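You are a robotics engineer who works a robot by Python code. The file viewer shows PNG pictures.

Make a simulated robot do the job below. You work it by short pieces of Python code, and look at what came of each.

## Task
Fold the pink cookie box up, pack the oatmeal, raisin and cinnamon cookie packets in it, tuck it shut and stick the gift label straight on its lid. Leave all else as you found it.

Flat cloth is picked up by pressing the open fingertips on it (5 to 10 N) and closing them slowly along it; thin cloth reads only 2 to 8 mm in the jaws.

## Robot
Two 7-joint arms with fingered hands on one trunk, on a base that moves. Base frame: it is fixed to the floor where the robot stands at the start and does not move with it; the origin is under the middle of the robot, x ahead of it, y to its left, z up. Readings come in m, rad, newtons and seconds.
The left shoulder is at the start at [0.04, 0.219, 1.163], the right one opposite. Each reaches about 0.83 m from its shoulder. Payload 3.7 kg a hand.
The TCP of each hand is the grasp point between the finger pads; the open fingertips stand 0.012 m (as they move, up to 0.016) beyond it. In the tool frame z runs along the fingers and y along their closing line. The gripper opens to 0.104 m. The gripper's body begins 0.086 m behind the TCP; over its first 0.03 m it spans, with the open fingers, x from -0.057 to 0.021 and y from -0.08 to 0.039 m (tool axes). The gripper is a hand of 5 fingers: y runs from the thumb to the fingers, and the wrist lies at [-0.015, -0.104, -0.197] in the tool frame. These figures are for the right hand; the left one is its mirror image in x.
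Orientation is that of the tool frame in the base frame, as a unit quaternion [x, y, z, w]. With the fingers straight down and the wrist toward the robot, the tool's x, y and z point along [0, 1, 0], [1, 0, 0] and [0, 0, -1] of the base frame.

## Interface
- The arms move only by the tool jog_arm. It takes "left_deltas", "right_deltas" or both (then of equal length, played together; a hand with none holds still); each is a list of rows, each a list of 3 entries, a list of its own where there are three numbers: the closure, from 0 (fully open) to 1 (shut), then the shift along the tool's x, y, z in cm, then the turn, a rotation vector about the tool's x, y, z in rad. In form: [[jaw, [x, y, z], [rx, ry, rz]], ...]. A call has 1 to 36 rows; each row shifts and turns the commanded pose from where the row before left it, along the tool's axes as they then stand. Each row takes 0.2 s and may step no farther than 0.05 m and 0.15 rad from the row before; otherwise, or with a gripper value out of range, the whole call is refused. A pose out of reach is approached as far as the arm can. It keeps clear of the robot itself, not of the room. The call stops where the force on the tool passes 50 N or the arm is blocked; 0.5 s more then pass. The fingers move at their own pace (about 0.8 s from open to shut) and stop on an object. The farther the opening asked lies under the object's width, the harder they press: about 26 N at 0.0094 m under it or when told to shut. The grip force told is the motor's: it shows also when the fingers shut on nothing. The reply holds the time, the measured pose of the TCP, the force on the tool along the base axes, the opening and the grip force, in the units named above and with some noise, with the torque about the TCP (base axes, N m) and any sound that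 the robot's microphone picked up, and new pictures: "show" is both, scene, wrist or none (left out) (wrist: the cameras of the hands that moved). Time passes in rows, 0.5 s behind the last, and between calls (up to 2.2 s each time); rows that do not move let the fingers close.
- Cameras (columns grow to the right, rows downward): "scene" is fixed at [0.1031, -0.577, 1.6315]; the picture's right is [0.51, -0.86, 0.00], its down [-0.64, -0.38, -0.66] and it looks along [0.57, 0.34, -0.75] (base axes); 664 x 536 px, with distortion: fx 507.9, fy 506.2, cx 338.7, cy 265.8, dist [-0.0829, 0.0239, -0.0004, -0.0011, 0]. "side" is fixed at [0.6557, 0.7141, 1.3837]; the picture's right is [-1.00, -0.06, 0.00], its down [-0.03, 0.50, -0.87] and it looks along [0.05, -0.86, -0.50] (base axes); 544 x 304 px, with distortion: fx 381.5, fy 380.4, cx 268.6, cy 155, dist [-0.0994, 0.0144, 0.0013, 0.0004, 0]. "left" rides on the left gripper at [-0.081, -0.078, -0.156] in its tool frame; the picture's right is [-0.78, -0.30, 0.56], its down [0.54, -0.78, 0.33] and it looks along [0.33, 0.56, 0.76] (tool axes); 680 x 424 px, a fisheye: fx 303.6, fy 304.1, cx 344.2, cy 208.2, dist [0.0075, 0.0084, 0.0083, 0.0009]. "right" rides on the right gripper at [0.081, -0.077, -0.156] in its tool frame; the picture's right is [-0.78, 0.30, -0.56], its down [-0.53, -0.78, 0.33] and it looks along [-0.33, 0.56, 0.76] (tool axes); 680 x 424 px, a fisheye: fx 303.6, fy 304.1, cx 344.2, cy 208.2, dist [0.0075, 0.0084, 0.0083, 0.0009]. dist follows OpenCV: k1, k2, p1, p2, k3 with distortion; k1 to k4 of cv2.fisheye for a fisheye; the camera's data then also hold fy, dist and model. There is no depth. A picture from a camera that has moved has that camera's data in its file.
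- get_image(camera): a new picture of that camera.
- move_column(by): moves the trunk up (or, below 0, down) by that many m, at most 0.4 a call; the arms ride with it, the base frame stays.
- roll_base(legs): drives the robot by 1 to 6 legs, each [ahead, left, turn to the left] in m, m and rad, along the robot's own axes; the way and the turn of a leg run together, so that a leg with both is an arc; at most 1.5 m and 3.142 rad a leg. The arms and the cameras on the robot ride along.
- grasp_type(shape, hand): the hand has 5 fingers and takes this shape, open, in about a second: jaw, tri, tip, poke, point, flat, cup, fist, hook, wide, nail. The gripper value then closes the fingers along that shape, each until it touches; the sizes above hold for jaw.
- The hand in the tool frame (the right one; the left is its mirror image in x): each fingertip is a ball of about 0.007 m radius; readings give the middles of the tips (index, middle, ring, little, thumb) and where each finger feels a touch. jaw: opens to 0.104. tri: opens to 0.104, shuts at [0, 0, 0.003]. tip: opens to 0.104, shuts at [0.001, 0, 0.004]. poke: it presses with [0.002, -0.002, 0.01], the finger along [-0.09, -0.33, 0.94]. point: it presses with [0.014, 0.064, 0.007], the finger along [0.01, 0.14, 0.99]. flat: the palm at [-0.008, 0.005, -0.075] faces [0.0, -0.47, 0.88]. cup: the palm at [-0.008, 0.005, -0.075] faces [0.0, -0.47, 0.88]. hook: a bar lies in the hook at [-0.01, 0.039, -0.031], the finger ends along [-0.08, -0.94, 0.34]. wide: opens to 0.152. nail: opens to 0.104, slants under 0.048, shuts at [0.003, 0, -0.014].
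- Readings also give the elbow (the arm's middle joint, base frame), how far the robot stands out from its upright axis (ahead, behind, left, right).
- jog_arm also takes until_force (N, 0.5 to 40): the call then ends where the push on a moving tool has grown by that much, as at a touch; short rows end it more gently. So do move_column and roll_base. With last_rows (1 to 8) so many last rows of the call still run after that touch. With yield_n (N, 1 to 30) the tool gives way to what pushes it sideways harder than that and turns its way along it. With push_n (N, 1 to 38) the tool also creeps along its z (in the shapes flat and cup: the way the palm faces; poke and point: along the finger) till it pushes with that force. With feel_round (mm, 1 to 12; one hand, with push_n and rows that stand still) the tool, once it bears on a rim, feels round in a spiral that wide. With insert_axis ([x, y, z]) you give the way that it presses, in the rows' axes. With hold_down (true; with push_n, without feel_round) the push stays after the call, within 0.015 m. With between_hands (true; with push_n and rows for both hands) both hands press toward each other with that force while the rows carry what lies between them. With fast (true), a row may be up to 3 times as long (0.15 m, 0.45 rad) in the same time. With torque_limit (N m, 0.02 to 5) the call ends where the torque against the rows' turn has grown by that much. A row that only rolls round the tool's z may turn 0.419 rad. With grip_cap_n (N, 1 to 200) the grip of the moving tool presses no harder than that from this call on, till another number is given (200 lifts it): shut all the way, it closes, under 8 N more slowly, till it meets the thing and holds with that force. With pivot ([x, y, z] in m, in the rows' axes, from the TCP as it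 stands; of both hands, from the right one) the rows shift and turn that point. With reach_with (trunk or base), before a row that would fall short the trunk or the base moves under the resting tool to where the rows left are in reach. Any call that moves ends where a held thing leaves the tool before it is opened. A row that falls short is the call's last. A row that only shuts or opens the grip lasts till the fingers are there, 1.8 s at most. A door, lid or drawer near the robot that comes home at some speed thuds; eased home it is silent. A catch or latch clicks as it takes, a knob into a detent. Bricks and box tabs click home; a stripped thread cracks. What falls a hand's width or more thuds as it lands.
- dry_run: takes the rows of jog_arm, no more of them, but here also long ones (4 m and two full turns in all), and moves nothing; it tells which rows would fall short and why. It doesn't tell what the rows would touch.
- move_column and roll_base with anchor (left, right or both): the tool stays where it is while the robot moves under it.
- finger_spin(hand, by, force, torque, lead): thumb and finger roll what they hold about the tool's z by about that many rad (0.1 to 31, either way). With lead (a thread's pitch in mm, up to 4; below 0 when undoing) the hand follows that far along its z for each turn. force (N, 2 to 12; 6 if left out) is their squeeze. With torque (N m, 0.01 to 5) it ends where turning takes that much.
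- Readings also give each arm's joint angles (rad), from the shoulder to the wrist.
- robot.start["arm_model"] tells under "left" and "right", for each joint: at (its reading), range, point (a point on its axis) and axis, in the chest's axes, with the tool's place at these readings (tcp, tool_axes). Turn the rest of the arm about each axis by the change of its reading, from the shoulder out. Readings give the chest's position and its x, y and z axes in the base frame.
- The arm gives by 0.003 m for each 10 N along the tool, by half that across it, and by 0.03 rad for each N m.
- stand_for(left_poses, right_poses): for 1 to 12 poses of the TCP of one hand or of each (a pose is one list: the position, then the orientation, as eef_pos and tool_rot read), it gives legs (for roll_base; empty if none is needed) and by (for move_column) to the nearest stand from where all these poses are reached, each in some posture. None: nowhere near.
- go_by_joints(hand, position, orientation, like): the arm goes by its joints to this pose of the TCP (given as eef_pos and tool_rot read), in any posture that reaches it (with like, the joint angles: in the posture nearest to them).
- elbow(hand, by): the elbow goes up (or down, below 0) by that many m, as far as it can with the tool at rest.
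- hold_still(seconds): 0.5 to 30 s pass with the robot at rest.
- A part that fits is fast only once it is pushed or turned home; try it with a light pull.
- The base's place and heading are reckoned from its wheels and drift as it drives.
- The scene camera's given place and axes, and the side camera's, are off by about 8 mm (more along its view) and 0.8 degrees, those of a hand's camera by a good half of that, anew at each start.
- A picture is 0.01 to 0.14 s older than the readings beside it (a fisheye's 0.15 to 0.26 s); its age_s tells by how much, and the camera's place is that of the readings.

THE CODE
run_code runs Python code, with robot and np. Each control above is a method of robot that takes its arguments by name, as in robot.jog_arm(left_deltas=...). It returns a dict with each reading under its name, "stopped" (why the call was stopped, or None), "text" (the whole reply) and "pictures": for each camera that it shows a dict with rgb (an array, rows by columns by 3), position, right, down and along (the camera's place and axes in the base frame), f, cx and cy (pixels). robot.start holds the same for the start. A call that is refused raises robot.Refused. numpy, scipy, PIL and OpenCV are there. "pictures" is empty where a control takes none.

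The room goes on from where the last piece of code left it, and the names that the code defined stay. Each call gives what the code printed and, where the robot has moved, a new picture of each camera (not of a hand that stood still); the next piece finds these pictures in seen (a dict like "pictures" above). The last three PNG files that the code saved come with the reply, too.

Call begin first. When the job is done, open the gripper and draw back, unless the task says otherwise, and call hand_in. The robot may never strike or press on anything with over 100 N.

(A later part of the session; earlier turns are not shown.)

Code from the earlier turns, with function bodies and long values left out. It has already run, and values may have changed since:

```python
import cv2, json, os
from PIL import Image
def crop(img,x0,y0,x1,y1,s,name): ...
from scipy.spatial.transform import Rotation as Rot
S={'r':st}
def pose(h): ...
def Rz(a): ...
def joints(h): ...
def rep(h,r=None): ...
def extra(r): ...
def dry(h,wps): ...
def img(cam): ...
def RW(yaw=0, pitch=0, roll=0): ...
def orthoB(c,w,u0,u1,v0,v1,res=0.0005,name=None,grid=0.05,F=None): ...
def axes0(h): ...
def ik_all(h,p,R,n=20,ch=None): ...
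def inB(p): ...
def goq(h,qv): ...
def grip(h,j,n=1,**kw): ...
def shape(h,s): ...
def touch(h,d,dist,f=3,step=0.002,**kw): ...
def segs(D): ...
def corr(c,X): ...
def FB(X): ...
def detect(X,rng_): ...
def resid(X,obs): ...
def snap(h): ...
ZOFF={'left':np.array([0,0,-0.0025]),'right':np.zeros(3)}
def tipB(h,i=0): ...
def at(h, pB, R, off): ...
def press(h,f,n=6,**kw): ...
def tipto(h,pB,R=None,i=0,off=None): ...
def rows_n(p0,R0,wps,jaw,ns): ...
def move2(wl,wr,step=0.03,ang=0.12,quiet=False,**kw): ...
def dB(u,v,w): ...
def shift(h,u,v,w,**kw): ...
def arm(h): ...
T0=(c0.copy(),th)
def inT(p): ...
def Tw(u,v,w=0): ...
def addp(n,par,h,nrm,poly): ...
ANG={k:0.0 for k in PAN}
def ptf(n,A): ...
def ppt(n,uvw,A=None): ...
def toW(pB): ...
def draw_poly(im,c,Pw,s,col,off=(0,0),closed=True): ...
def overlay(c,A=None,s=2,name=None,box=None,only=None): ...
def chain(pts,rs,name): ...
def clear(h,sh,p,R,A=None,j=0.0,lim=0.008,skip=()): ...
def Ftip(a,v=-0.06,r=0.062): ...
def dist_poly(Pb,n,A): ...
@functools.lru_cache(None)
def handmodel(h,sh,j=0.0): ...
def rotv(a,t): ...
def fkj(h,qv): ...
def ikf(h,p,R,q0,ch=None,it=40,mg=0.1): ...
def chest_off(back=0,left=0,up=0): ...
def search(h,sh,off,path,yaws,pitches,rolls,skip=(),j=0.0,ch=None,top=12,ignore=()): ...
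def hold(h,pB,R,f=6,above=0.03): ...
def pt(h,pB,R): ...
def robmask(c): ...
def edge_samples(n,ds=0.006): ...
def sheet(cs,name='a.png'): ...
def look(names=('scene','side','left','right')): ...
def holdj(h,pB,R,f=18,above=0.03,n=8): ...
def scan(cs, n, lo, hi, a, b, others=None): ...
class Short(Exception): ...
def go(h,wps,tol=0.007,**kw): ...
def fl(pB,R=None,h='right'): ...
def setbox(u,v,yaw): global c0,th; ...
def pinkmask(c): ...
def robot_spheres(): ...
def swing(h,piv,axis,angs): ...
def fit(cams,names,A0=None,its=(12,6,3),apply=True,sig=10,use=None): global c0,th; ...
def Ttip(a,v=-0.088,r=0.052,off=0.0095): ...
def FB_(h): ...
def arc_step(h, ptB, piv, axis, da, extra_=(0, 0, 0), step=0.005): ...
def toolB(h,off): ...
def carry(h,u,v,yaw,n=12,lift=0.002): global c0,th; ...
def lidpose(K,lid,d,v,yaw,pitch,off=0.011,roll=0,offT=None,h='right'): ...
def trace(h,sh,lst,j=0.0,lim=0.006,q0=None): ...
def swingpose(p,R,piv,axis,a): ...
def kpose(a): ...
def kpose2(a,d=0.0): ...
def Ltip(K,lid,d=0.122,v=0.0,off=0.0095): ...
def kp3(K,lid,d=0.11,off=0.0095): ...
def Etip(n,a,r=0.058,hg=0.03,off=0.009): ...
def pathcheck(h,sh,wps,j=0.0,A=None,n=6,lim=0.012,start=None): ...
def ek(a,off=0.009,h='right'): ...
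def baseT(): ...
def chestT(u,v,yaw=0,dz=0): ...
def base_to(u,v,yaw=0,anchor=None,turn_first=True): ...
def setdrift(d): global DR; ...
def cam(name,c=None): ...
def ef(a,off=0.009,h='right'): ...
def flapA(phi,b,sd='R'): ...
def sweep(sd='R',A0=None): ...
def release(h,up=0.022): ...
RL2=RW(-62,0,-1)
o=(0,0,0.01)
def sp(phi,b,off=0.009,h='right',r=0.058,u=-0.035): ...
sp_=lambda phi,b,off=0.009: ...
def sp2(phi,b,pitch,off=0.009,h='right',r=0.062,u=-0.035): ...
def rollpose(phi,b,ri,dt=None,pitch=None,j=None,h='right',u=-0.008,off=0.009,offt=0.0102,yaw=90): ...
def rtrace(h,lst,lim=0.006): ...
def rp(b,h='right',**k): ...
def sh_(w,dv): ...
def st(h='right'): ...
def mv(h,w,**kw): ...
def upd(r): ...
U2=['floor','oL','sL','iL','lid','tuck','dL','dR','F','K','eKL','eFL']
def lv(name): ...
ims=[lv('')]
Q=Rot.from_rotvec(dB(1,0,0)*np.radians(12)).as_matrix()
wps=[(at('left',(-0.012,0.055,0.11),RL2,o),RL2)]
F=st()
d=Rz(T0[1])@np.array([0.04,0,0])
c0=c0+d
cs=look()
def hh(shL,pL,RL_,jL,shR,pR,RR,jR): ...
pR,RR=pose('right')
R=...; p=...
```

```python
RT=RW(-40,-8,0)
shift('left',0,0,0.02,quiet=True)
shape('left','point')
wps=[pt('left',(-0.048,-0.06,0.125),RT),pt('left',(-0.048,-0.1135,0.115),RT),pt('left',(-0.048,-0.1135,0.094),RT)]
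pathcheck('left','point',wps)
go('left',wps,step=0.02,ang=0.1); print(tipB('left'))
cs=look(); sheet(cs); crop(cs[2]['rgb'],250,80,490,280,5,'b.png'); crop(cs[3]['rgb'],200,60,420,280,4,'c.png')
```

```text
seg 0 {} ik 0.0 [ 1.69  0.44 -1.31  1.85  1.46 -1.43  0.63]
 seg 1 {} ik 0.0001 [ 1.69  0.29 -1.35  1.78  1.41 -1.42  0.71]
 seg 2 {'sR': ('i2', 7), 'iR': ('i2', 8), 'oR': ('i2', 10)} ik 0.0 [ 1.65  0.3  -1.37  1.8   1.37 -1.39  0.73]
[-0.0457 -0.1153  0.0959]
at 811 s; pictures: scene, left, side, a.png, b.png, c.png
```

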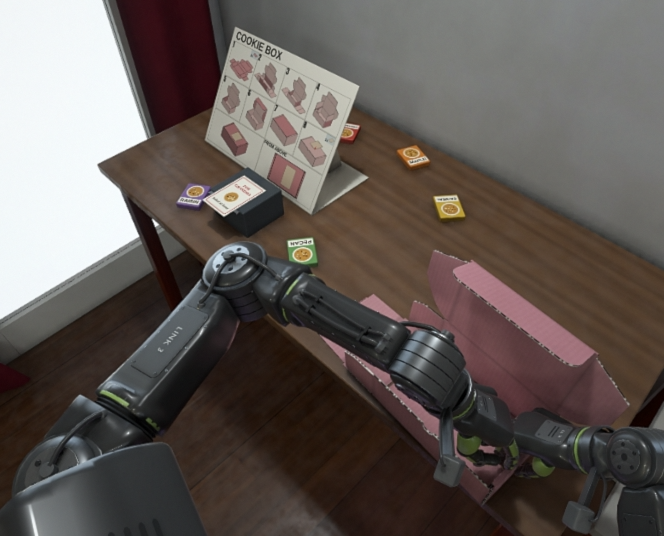

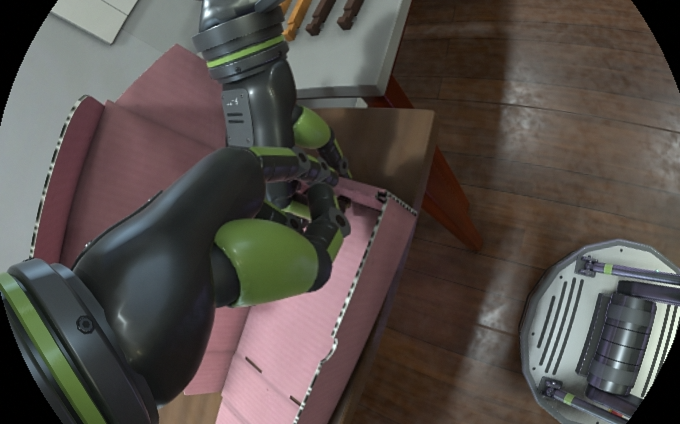

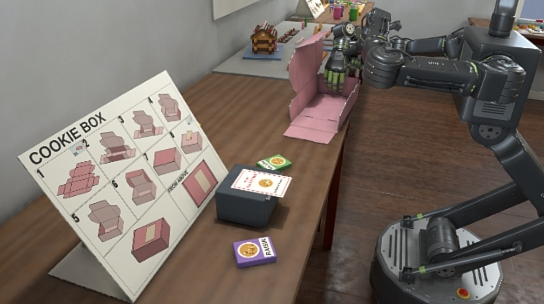

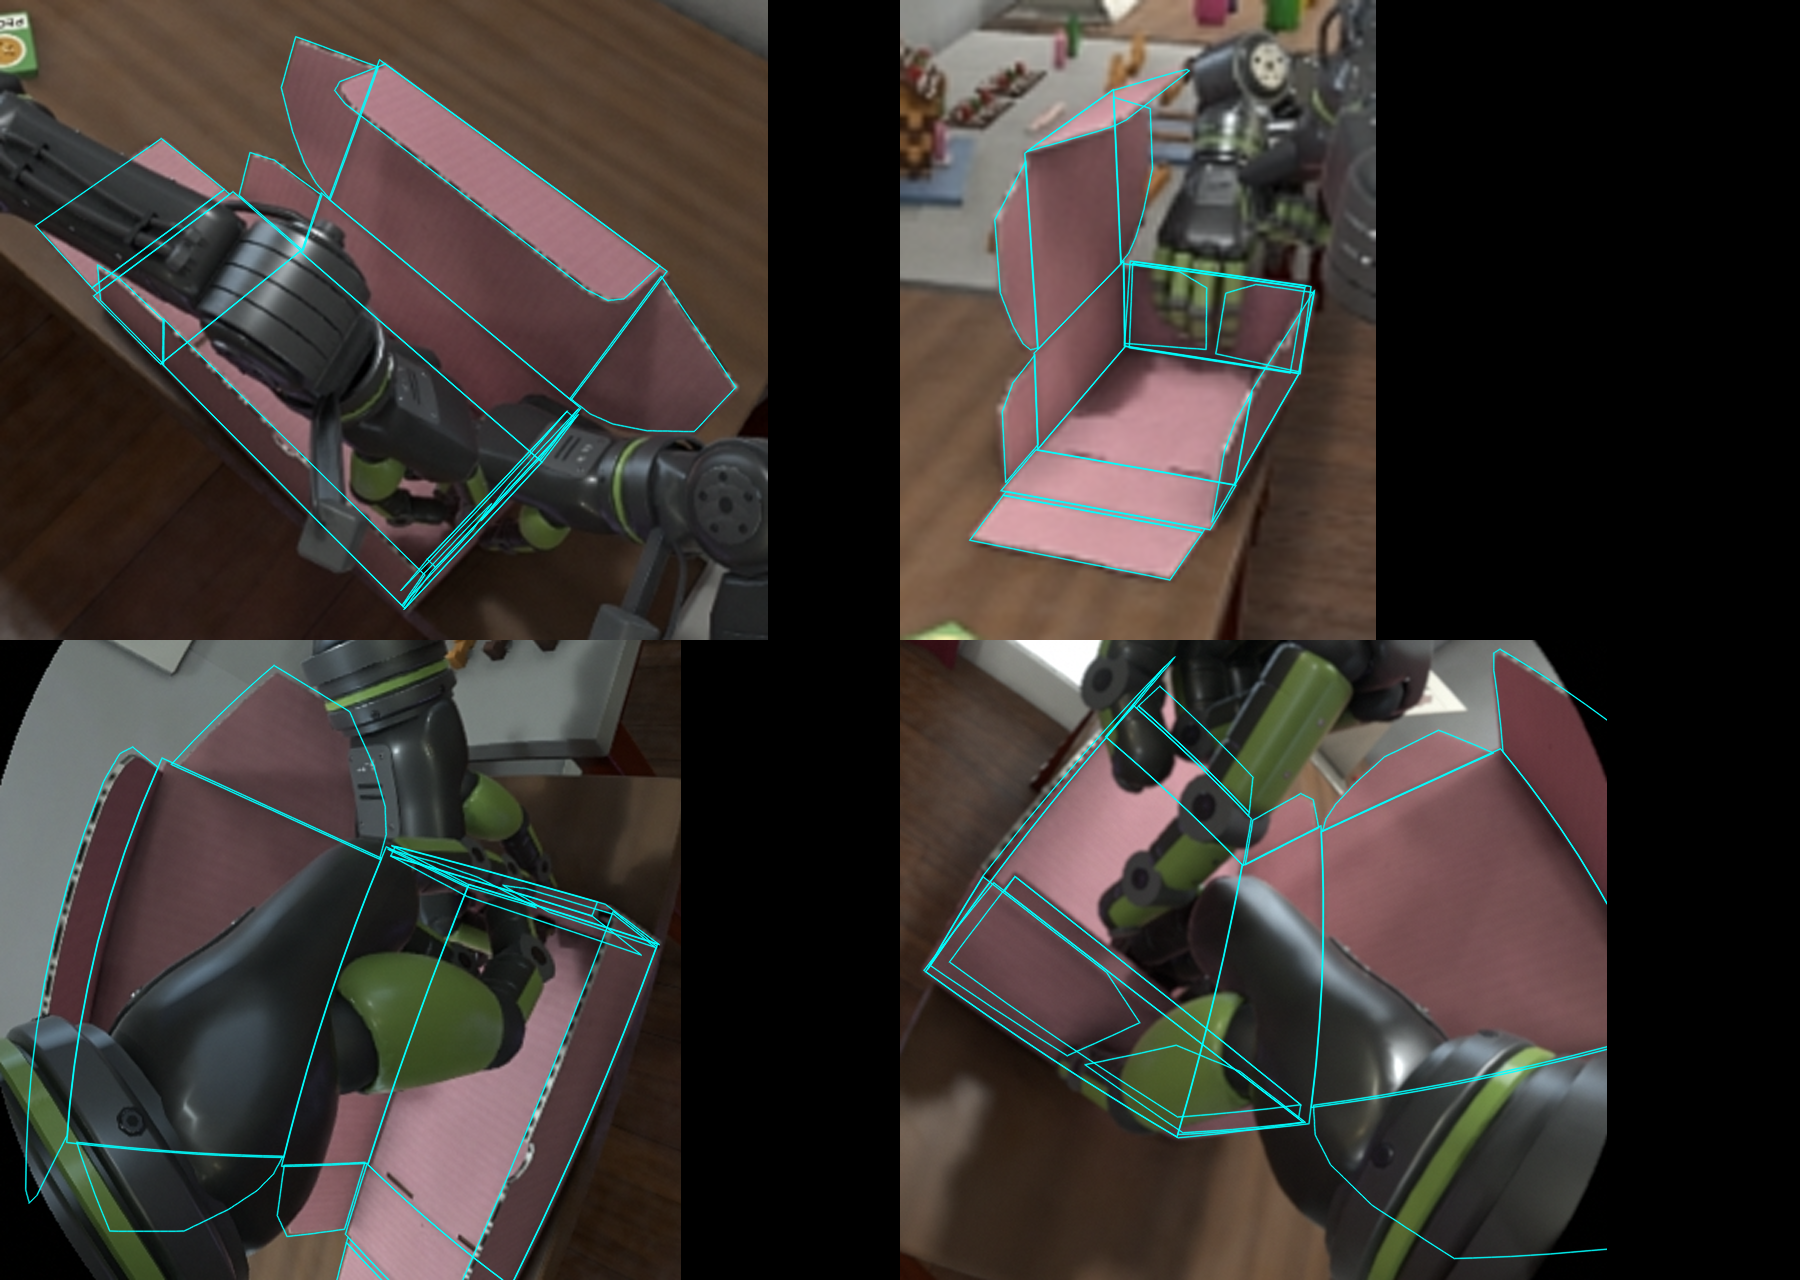

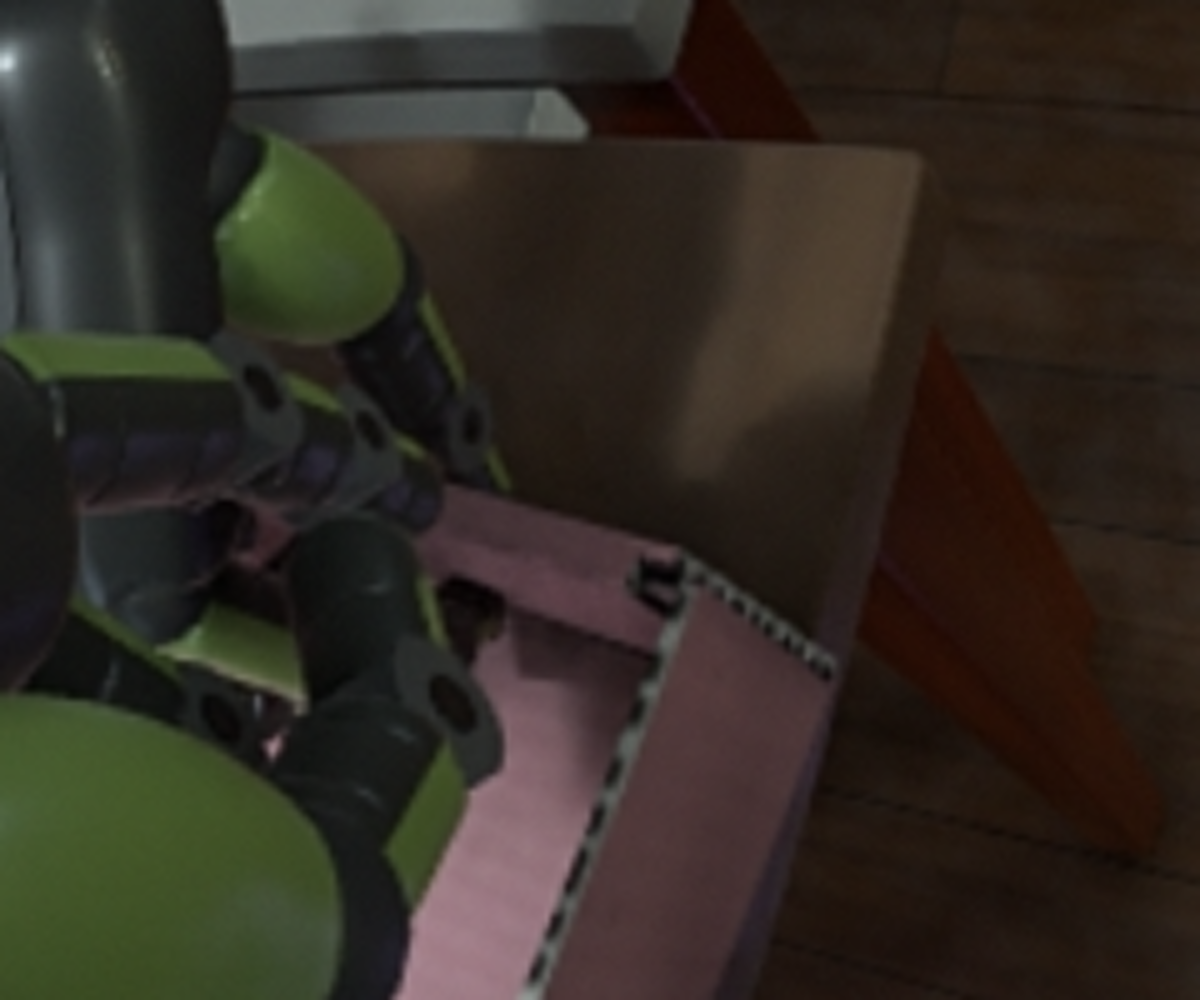

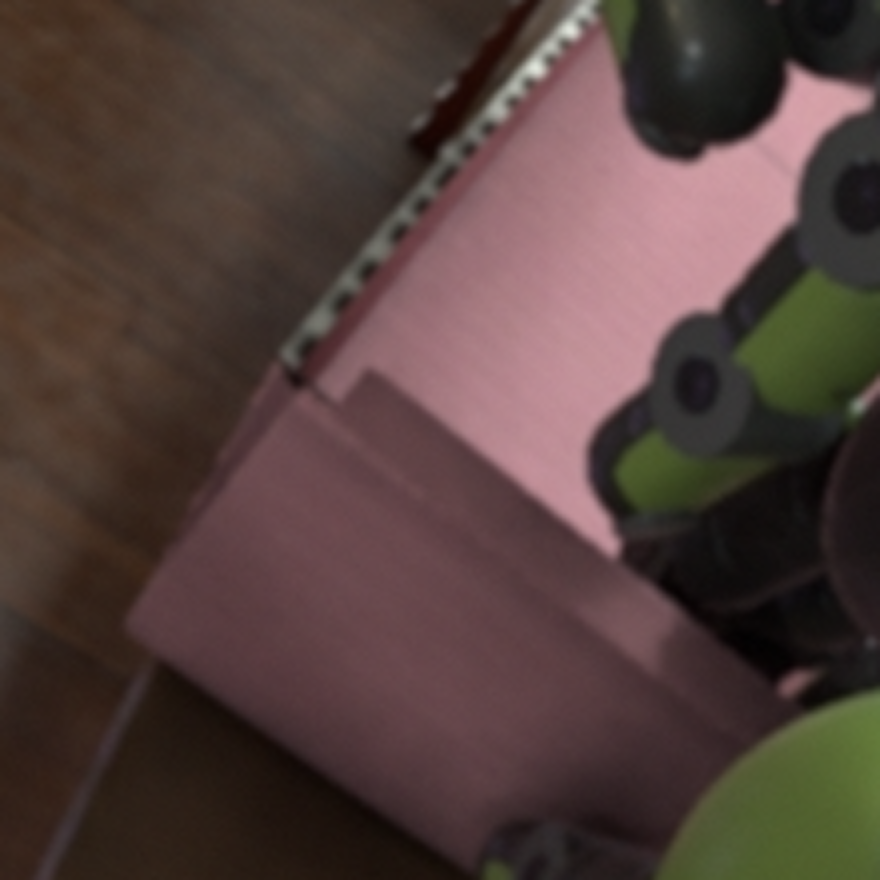

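```python
touch('left',[0,0,-1],0.016,2,quiet=True); st('left'); print(tipB('left'))
grip('right',1.0,n=3,grip_cap_n=7); st()
for k in range(5):
    shift('left',0,0,-0.002,quiet=True,step=0.002); F=st('left'); print(tipB('left'),S['r']['right_finger_gap'],S['r']['right_contact_force'])
    if F[2]>17: break
cs=look(); crop(cs[2]['rgb'],300,140,440,260,7,'b.png'); crop(cs[3]['rgb'],220,100,420,280,4,'c.png')
```

```text
!! stopped in row 8 (left hand): the force on the tool changed by as much as was asked; the commanded pose now lies on the row's line, as far along as the tool got
F [0.3 0.3 1.9] gap 0.0 gf 0.0 tcp [-0.0861 -0.0644  0.0958] touch [[-0.044, -0.115, 0.081], None, None, None, None]
[-0.0477 -0.1156  0.0866]
F [0.4 0.8 0.7] gap 0.0083 gf 7.1 tcp [-0.0055 -0.1175  0.0243] touch [[-0.011, -0.113, 0.021], [0.005, -0.113, 0.021], [0.02, -0.112, 0.024], [0.037, -0.112, 0.036], [-0.005, -0.122, 0.022]]
F [-0.5  1.2  3.8] gap 0.0 gf 0.2 tcp [-0.085  -0.0628  0.0936] touch [[-0.041, -0.114, 0.079], None, None, None, None]
[-0.0469 -0.1133  0.0845] 0.0079 [2.1, -0.2, 0.9]
F [-1.7  1.5  5.9] gap 0.0961 gf 0.1 tcp [-0.0855 -0.0637  0.0929] touch [[-0.042, -0.116, 0.08], None, None, None, None]
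[-0.0471 -0.1143  0.0858] 0.0078 [1.1, -0.2, 1.2]
F [-2.8  2.3  8.8] gap 0.0959 gf 0.1 tcp [-0.0849 -0.066   0.0931] touch [[-0.042, -0.119, 0.08], None, None, None, None]
[-0.0466 -0.1167  0.0864] 0.0078 [2.0, -1.1, 1.6]
F [-3.3  2.2 11.3] gap 0.0959 gf 0.1 tcp [-0.0849 -0.0642  0.0921] touch [[-0.039, -0.116, 0.079], None, None, None, None]
[-0.0463 -0.115   0.085 ] 0.0078 [0.7, -1.6, 1.0]
F [-3.5  2.6 12.2] gap 0.096 gf 0.2 tcp [-0.0849 -0.0646  0.0917] touch [[-0.04, -0.116, 0.079], None, None, None, None]
[-0.0449 -0.115   0.0851] 0.0077 [1.9, -2.7, -0.3]
at 822 s; pictures: scene, left, side, b.png, c.png
```

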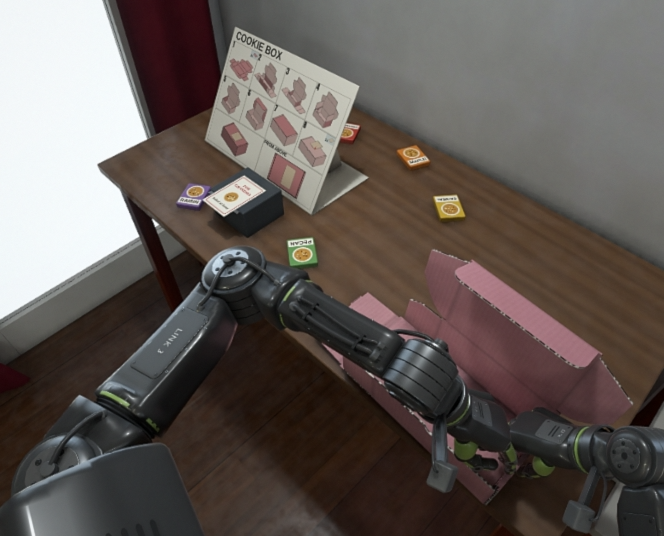

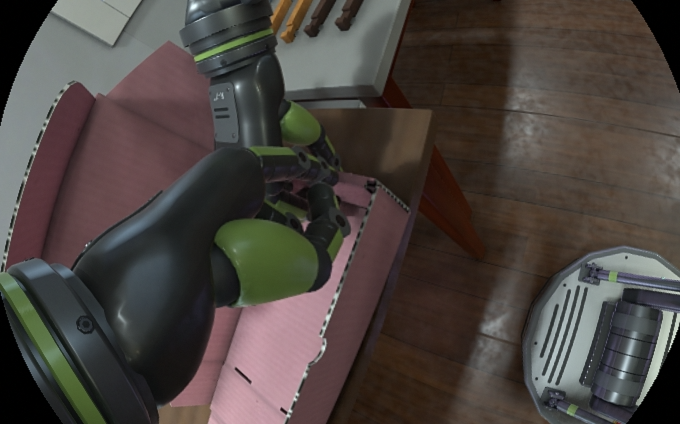

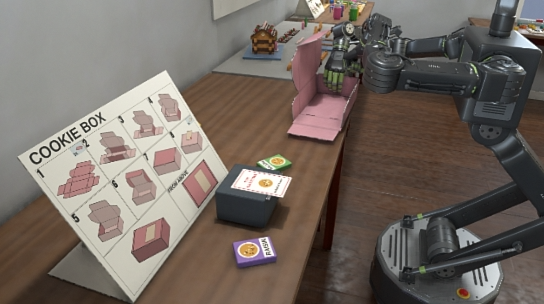

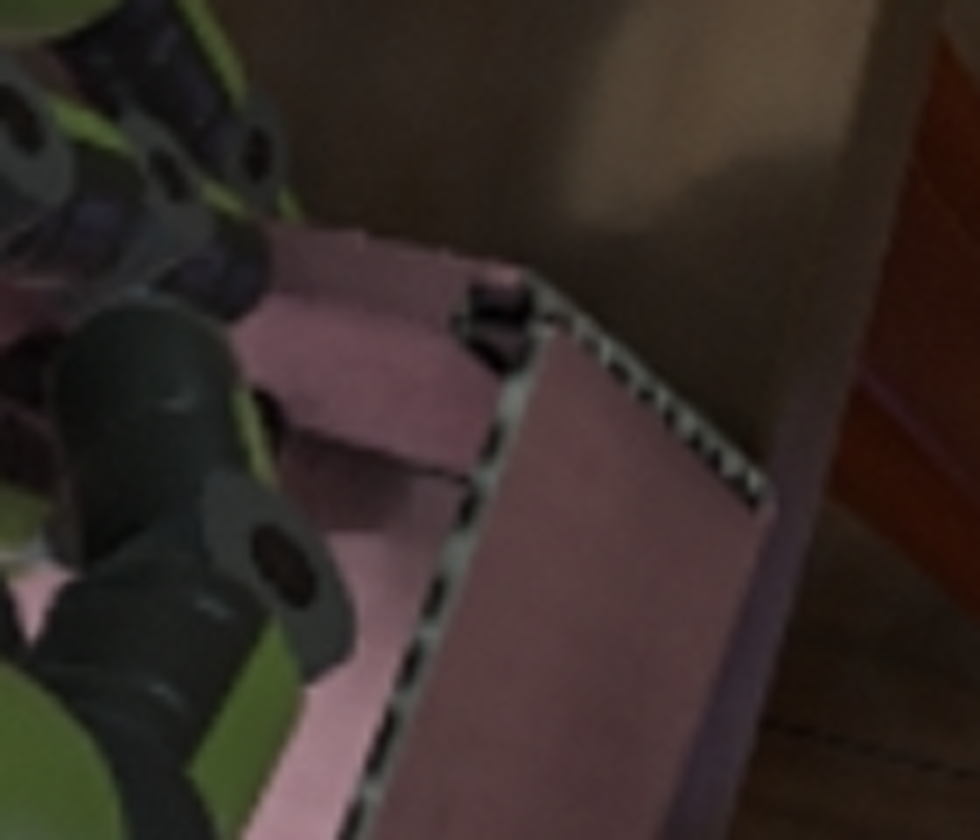

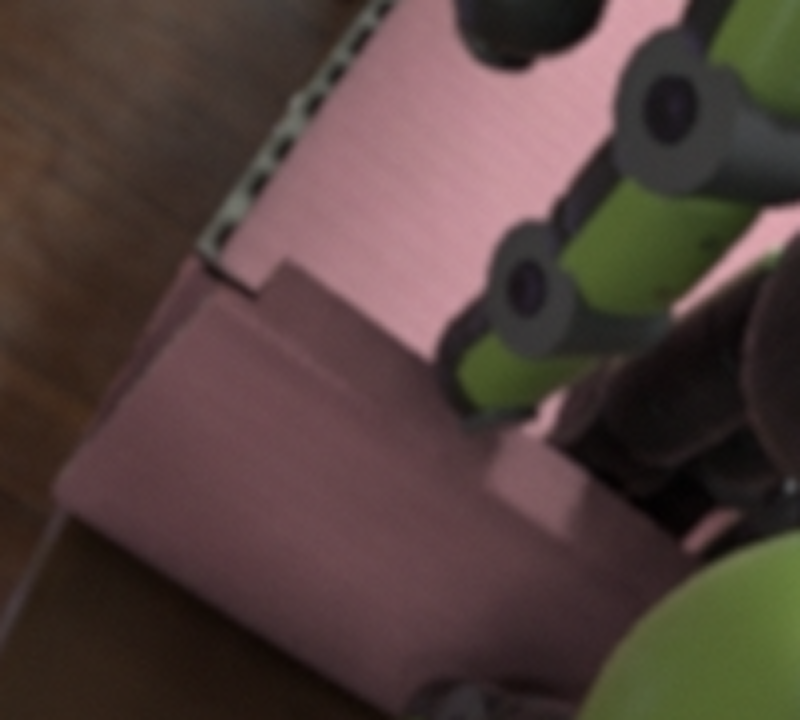

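```python
shift('left',-0.0006,0.0012,0,quiet=True,step=0.002); st('left')
grip('right',1.0,n=3,grip_cap_n=200); st()
grip('right',0.85,n=3); st(); st('left')
grip('right',0.75,n=3); st()
cs=look(); crop(cs[2]['rgb'],300,140,440,260,7,'b.png'); crop(cs[1]['rgb'],270,20,400,150,7,'c.png')
```

```text
F [-3.1  2.  12.7] gap 0.0 gf 0.0 tcp [-0.0854 -0.0647  0.0922] touch [[-0.041, -0.117, 0.08], None, None, None, None]
F [ 2.7 -2.1 -0.1] gap 0.0056 gf 26.1 tcp [-0.0055 -0.1181  0.0239] touch [[-0.011, -0.113, 0.021], [0.005, -0.112, 0.02], [0.021, -0.112, 0.024], [0.036, -0.112, 0.036], [-0.006, -0.122, 0.022]]
F [ 0.  -0.3 -0.4] gap 0.0143 gf 0.1 tcp [-0.006  -0.1174  0.0243] touch []
F [-1.6  1.3 11. ] gap 0.0 gf 0.1 tcp [-0.0855 -0.0639  0.0905] touch [[-0.04, -0.116, 0.078], None, None, None, None]
F [ 0.3 -0.   0.2] gap 0.0242 gf 0.0 tcp [-0.0058 -0.1174  0.0242] touch []
at 831 s; pictures: scene, right, side, b.png, c.png
```

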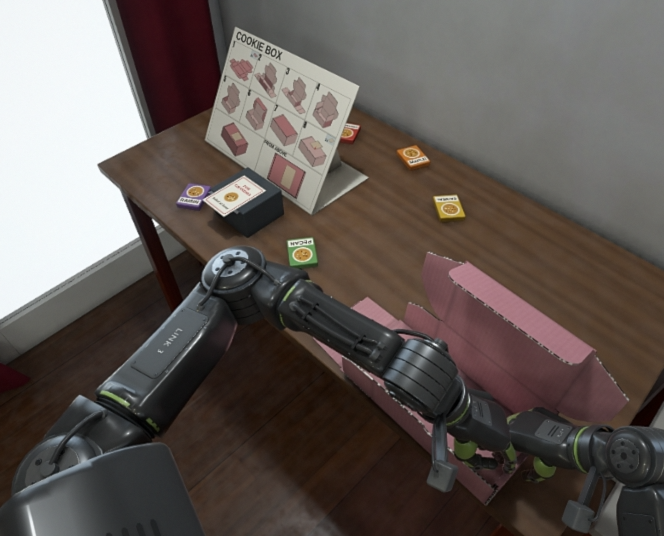

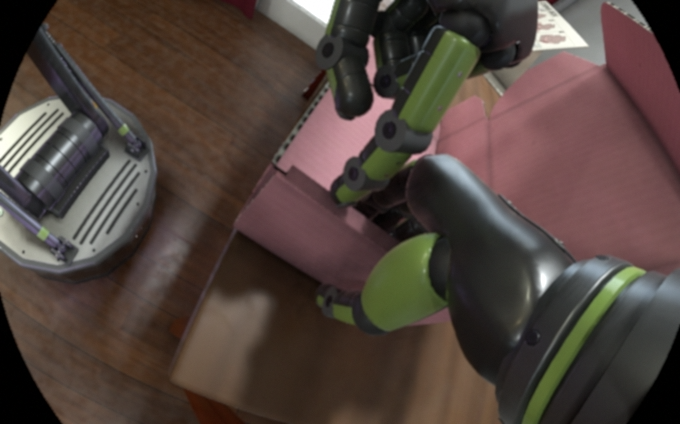

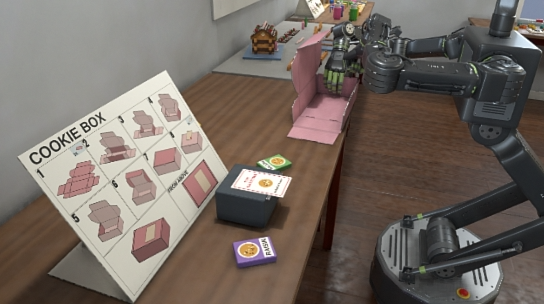

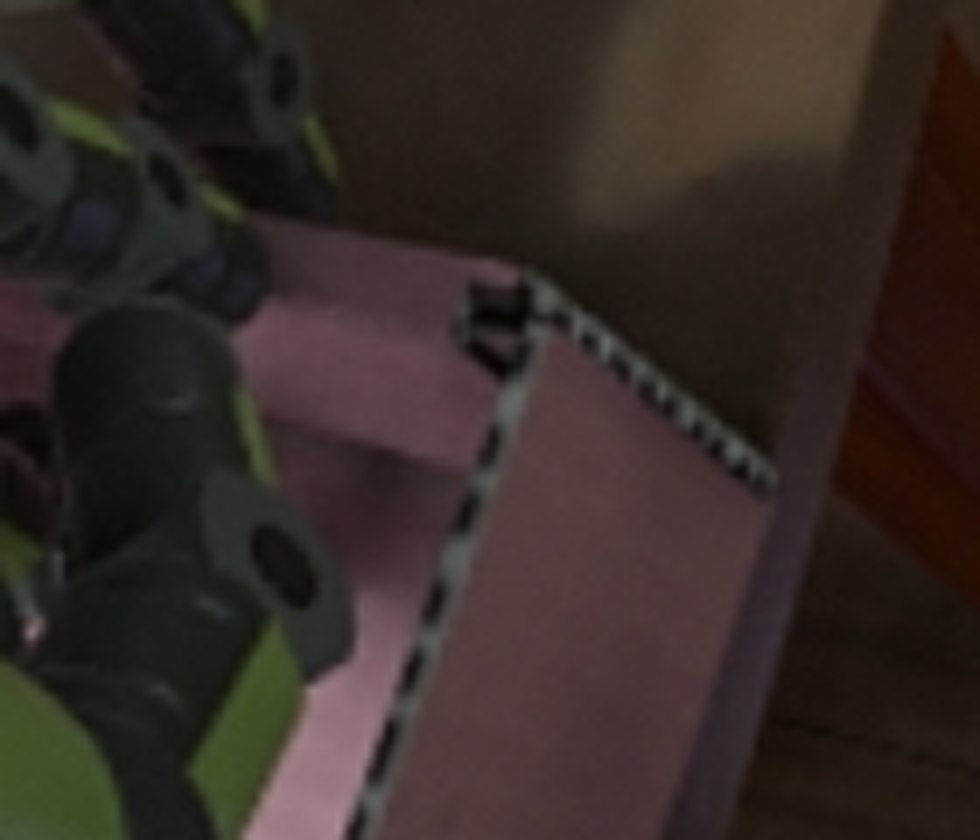

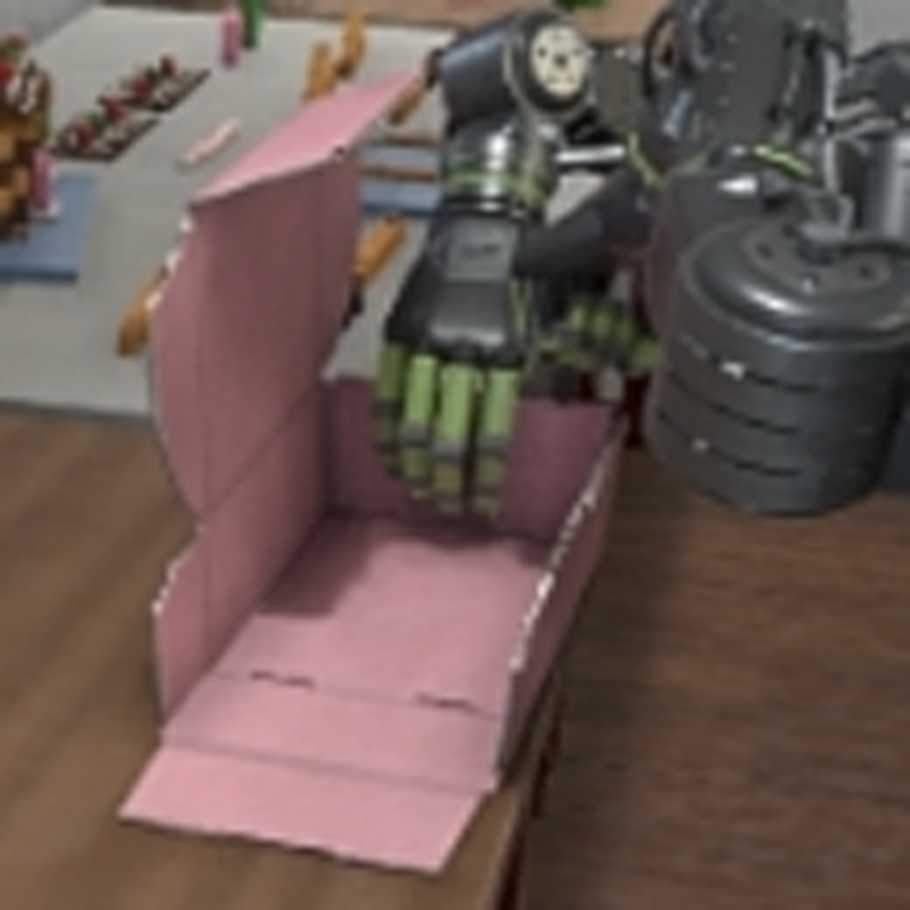

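```python
for k in range(2):
    shift('left',-0.0004,0.0004,-0.003,quiet=True,step=0.003); F=st('left')
shift('left',0,0,0.01,quiet=True,step=0.003); st('left')
shift('left',0,0,0.014,quiet=True,step=0.004); st('left'); st()
upd(robot.hold_still(seconds=2)); st()
cs=look(); crop(cs[2]['rgb'],300,140,440,260,7,'b.png'); crop(cs[1]['rgb'],270,20,400,150,7,'c.png')
```

```text
!! heard: click, click
F [-0.1  0.3 14. ] gap 0.0 gf 0.1 tcp [-0.0857 -0.0636  0.0894] touch [[-0.041, -0.116, 0.078], None, None, None, None]
F [-1.   1.9 17.5] gap 0.0 gf 0.1 tcp [-0.0855 -0.0648  0.0888] touch [[-0.039, -0.118, 0.078], None, None, None, None]
F [ 2.1 -0.9  5.3] gap 0.096 gf 0.0 tcp [-0.087  -0.0638  0.0916] touch [[-0.046, -0.117, 0.078], None, None, None, None]
F [-0.1 -0.  -0.3] gap 0.096 gf 0.1 tcp [-0.0866 -0.0626  0.1024] touch []
F [ 0.1 -0.2 -0.2] gap 0.0242 gf 0.1 tcp [-0.0053 -0.1171  0.0245] touch []
F [ 0.1 -0.   0.1] gap 0.0242 gf 0.0 tcp [-0.0053 -0.1171  0.0245] touch []
at 840 s; pictures: scene, left, side, b.png, c.png
```

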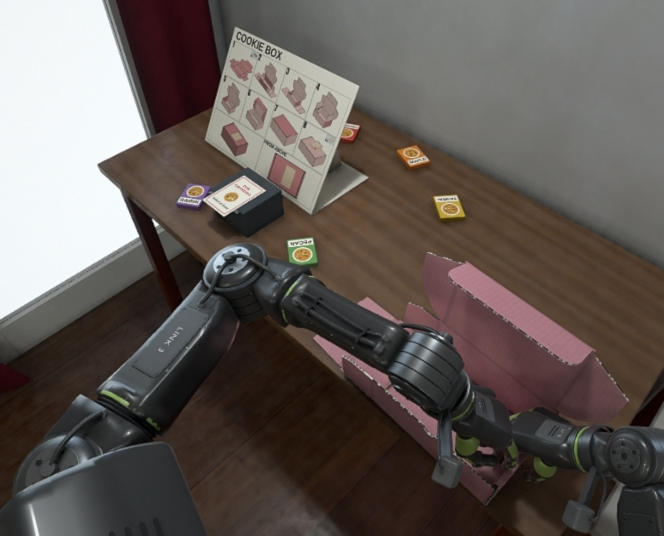

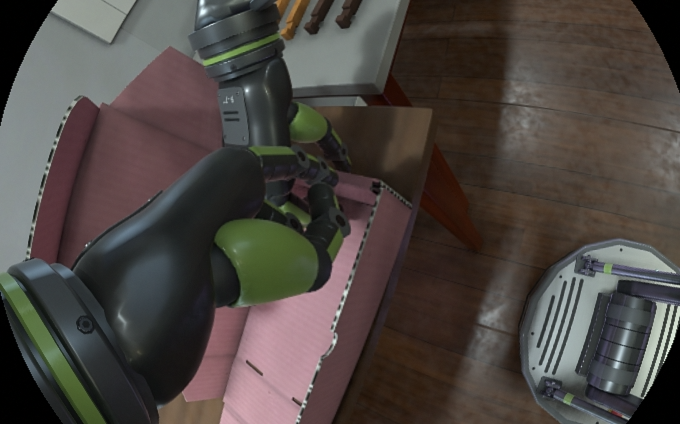

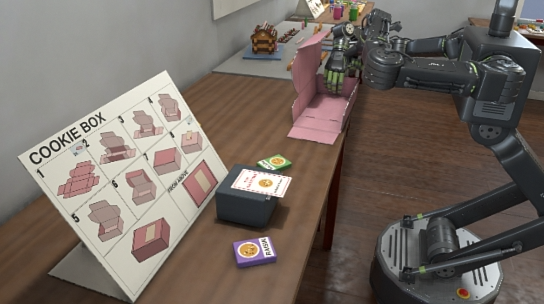

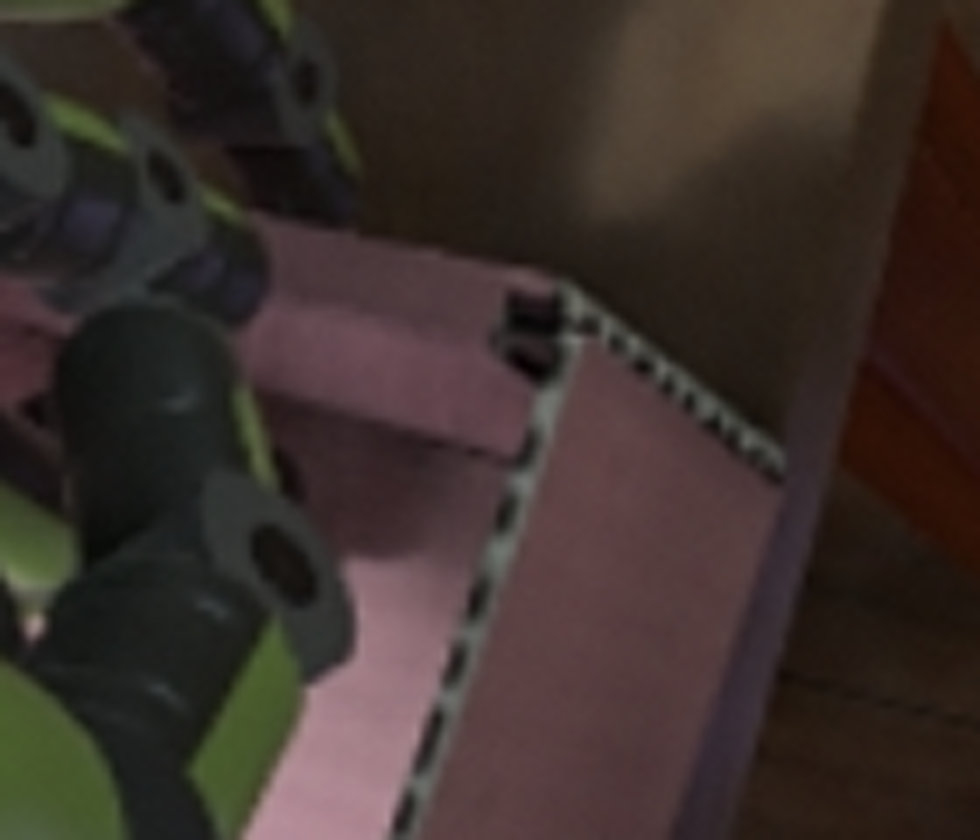

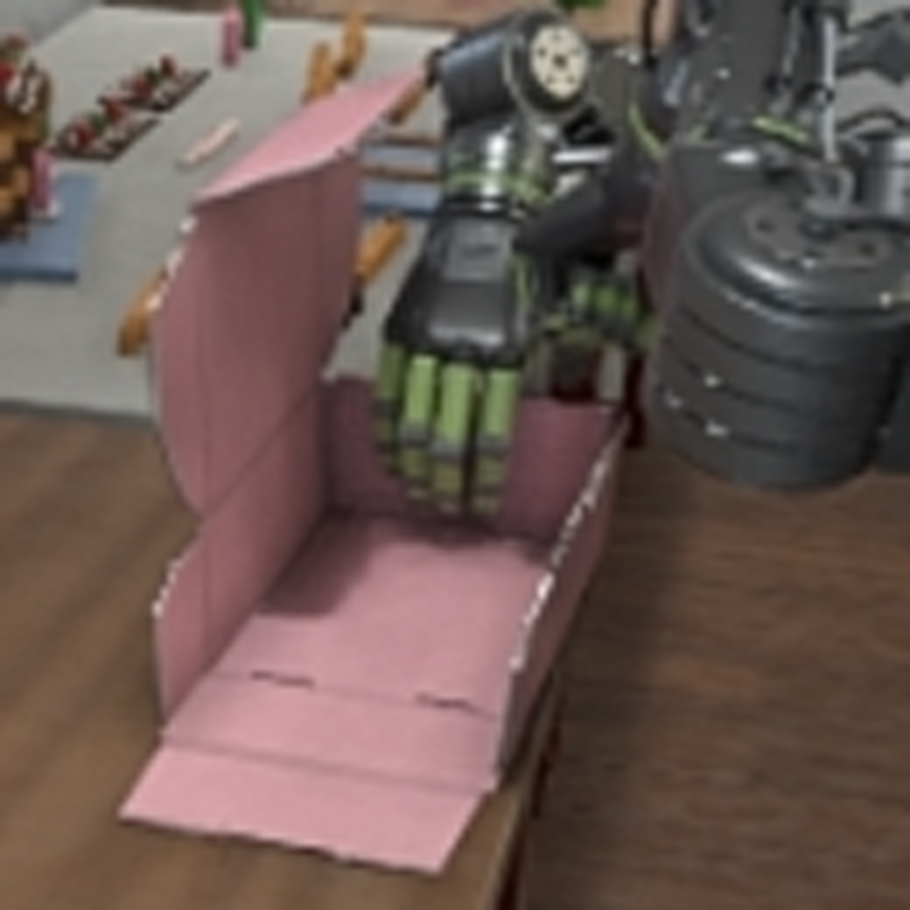

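```python
ANG.update(oR=90,sR=90,iR=90,eKR=90,eFR=90)
wps=[pt('left',(-0.05,-0.10,0.13),RT),pt('left',(-0.05,0.10,0.14),RW(-55,5,-5)),pt('left',(-0.02,0.25,0.13),RW(-72,18,-12))]
pathcheck('left','point',wps)
go('left',wps,step=0.03,ang=0.1)
cs=look(); fit(cs[:2],['u','v','yaw','K','lid'],apply=True,use=U2); scan(cs,'F',78,98,(-.153,-.11),(-.153,.11))
grip('right',1.0,n=2); st()
carry('right',-0.126,-0.086,5.0,lift=0.001); st()
cs=look(); fit(cs[:2],['u','v','yaw','K','lid'],apply=True,use=U2); sheet(cs)
```

```text
seg 0 {'sR': ('i2', 12)} ik 0.0001 [ 1.69  0.32 -1.29  1.79  1.43 -1.46  0.69]
 seg 1 {} ik 0.0001 [ 1.42  0.97 -1.04  1.83  1.81 -1.27 -0.18]
 seg 2 {} ik 0.0002 [ 1.36  0.86 -0.96  0.92  2.17 -1.73 -1.11]
fit u=-1.9(0.2) v=-1.7(0.4) yaw=2.3(0.1) K=86.0(0.7) lid=-1.8(1.0) n 467 med 0.35
box in table frame [-0.0908 -0.0877  0.    ] -3.13
scan F [('scene', 86.5, 10.8, 0.0), ('side', 78.0, 0.0, 0.0), ('left', 87.5, 27.4, 4.1), ('right', 86.5, 28.6, 8.0)]
F [0.  0.3 0.3] gap 0.0005 gf 26.0 tcp [-0.0077 -0.1127  0.0248] touch [[-0.016, -0.108, 0.02], [0.003, -0.111, 0.022], [0.019, -0.114, 0.024], None, [-0.008, -0.118, 0.021]]
every row is in reach
right fingertips at the last pose, as now bent (base frame): [[0.442, -0.648, 0.865], [0.461, -0.654, 0.867], [0.476, -0.659, 0.87], [0.49, -0.661, 0.883], [0.445, -0.668, 0.867]]
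F [ 0.7 -0.2 -0.2] gap 0.0 gf 25.7 tcp [-0.0093 -0.1151  0.024 ] touch [[-0.018, -0.11, 0.019], [0.0, -0.114, 0.019], [0.018, -0.116, 0.024], None, [-0.009, -0.121, 0.021]]
fit u=16.2(0.2) v=-1.5(0.4) yaw=-8.3(0.1) K=117.9(0.5) lid=-63.5(0.9) n 382 med 0.41
box in table frame [-0.1097 -0.0861  0.    ] -3.29
at 852 s; pictures: scene, right, left, side, a.png
```

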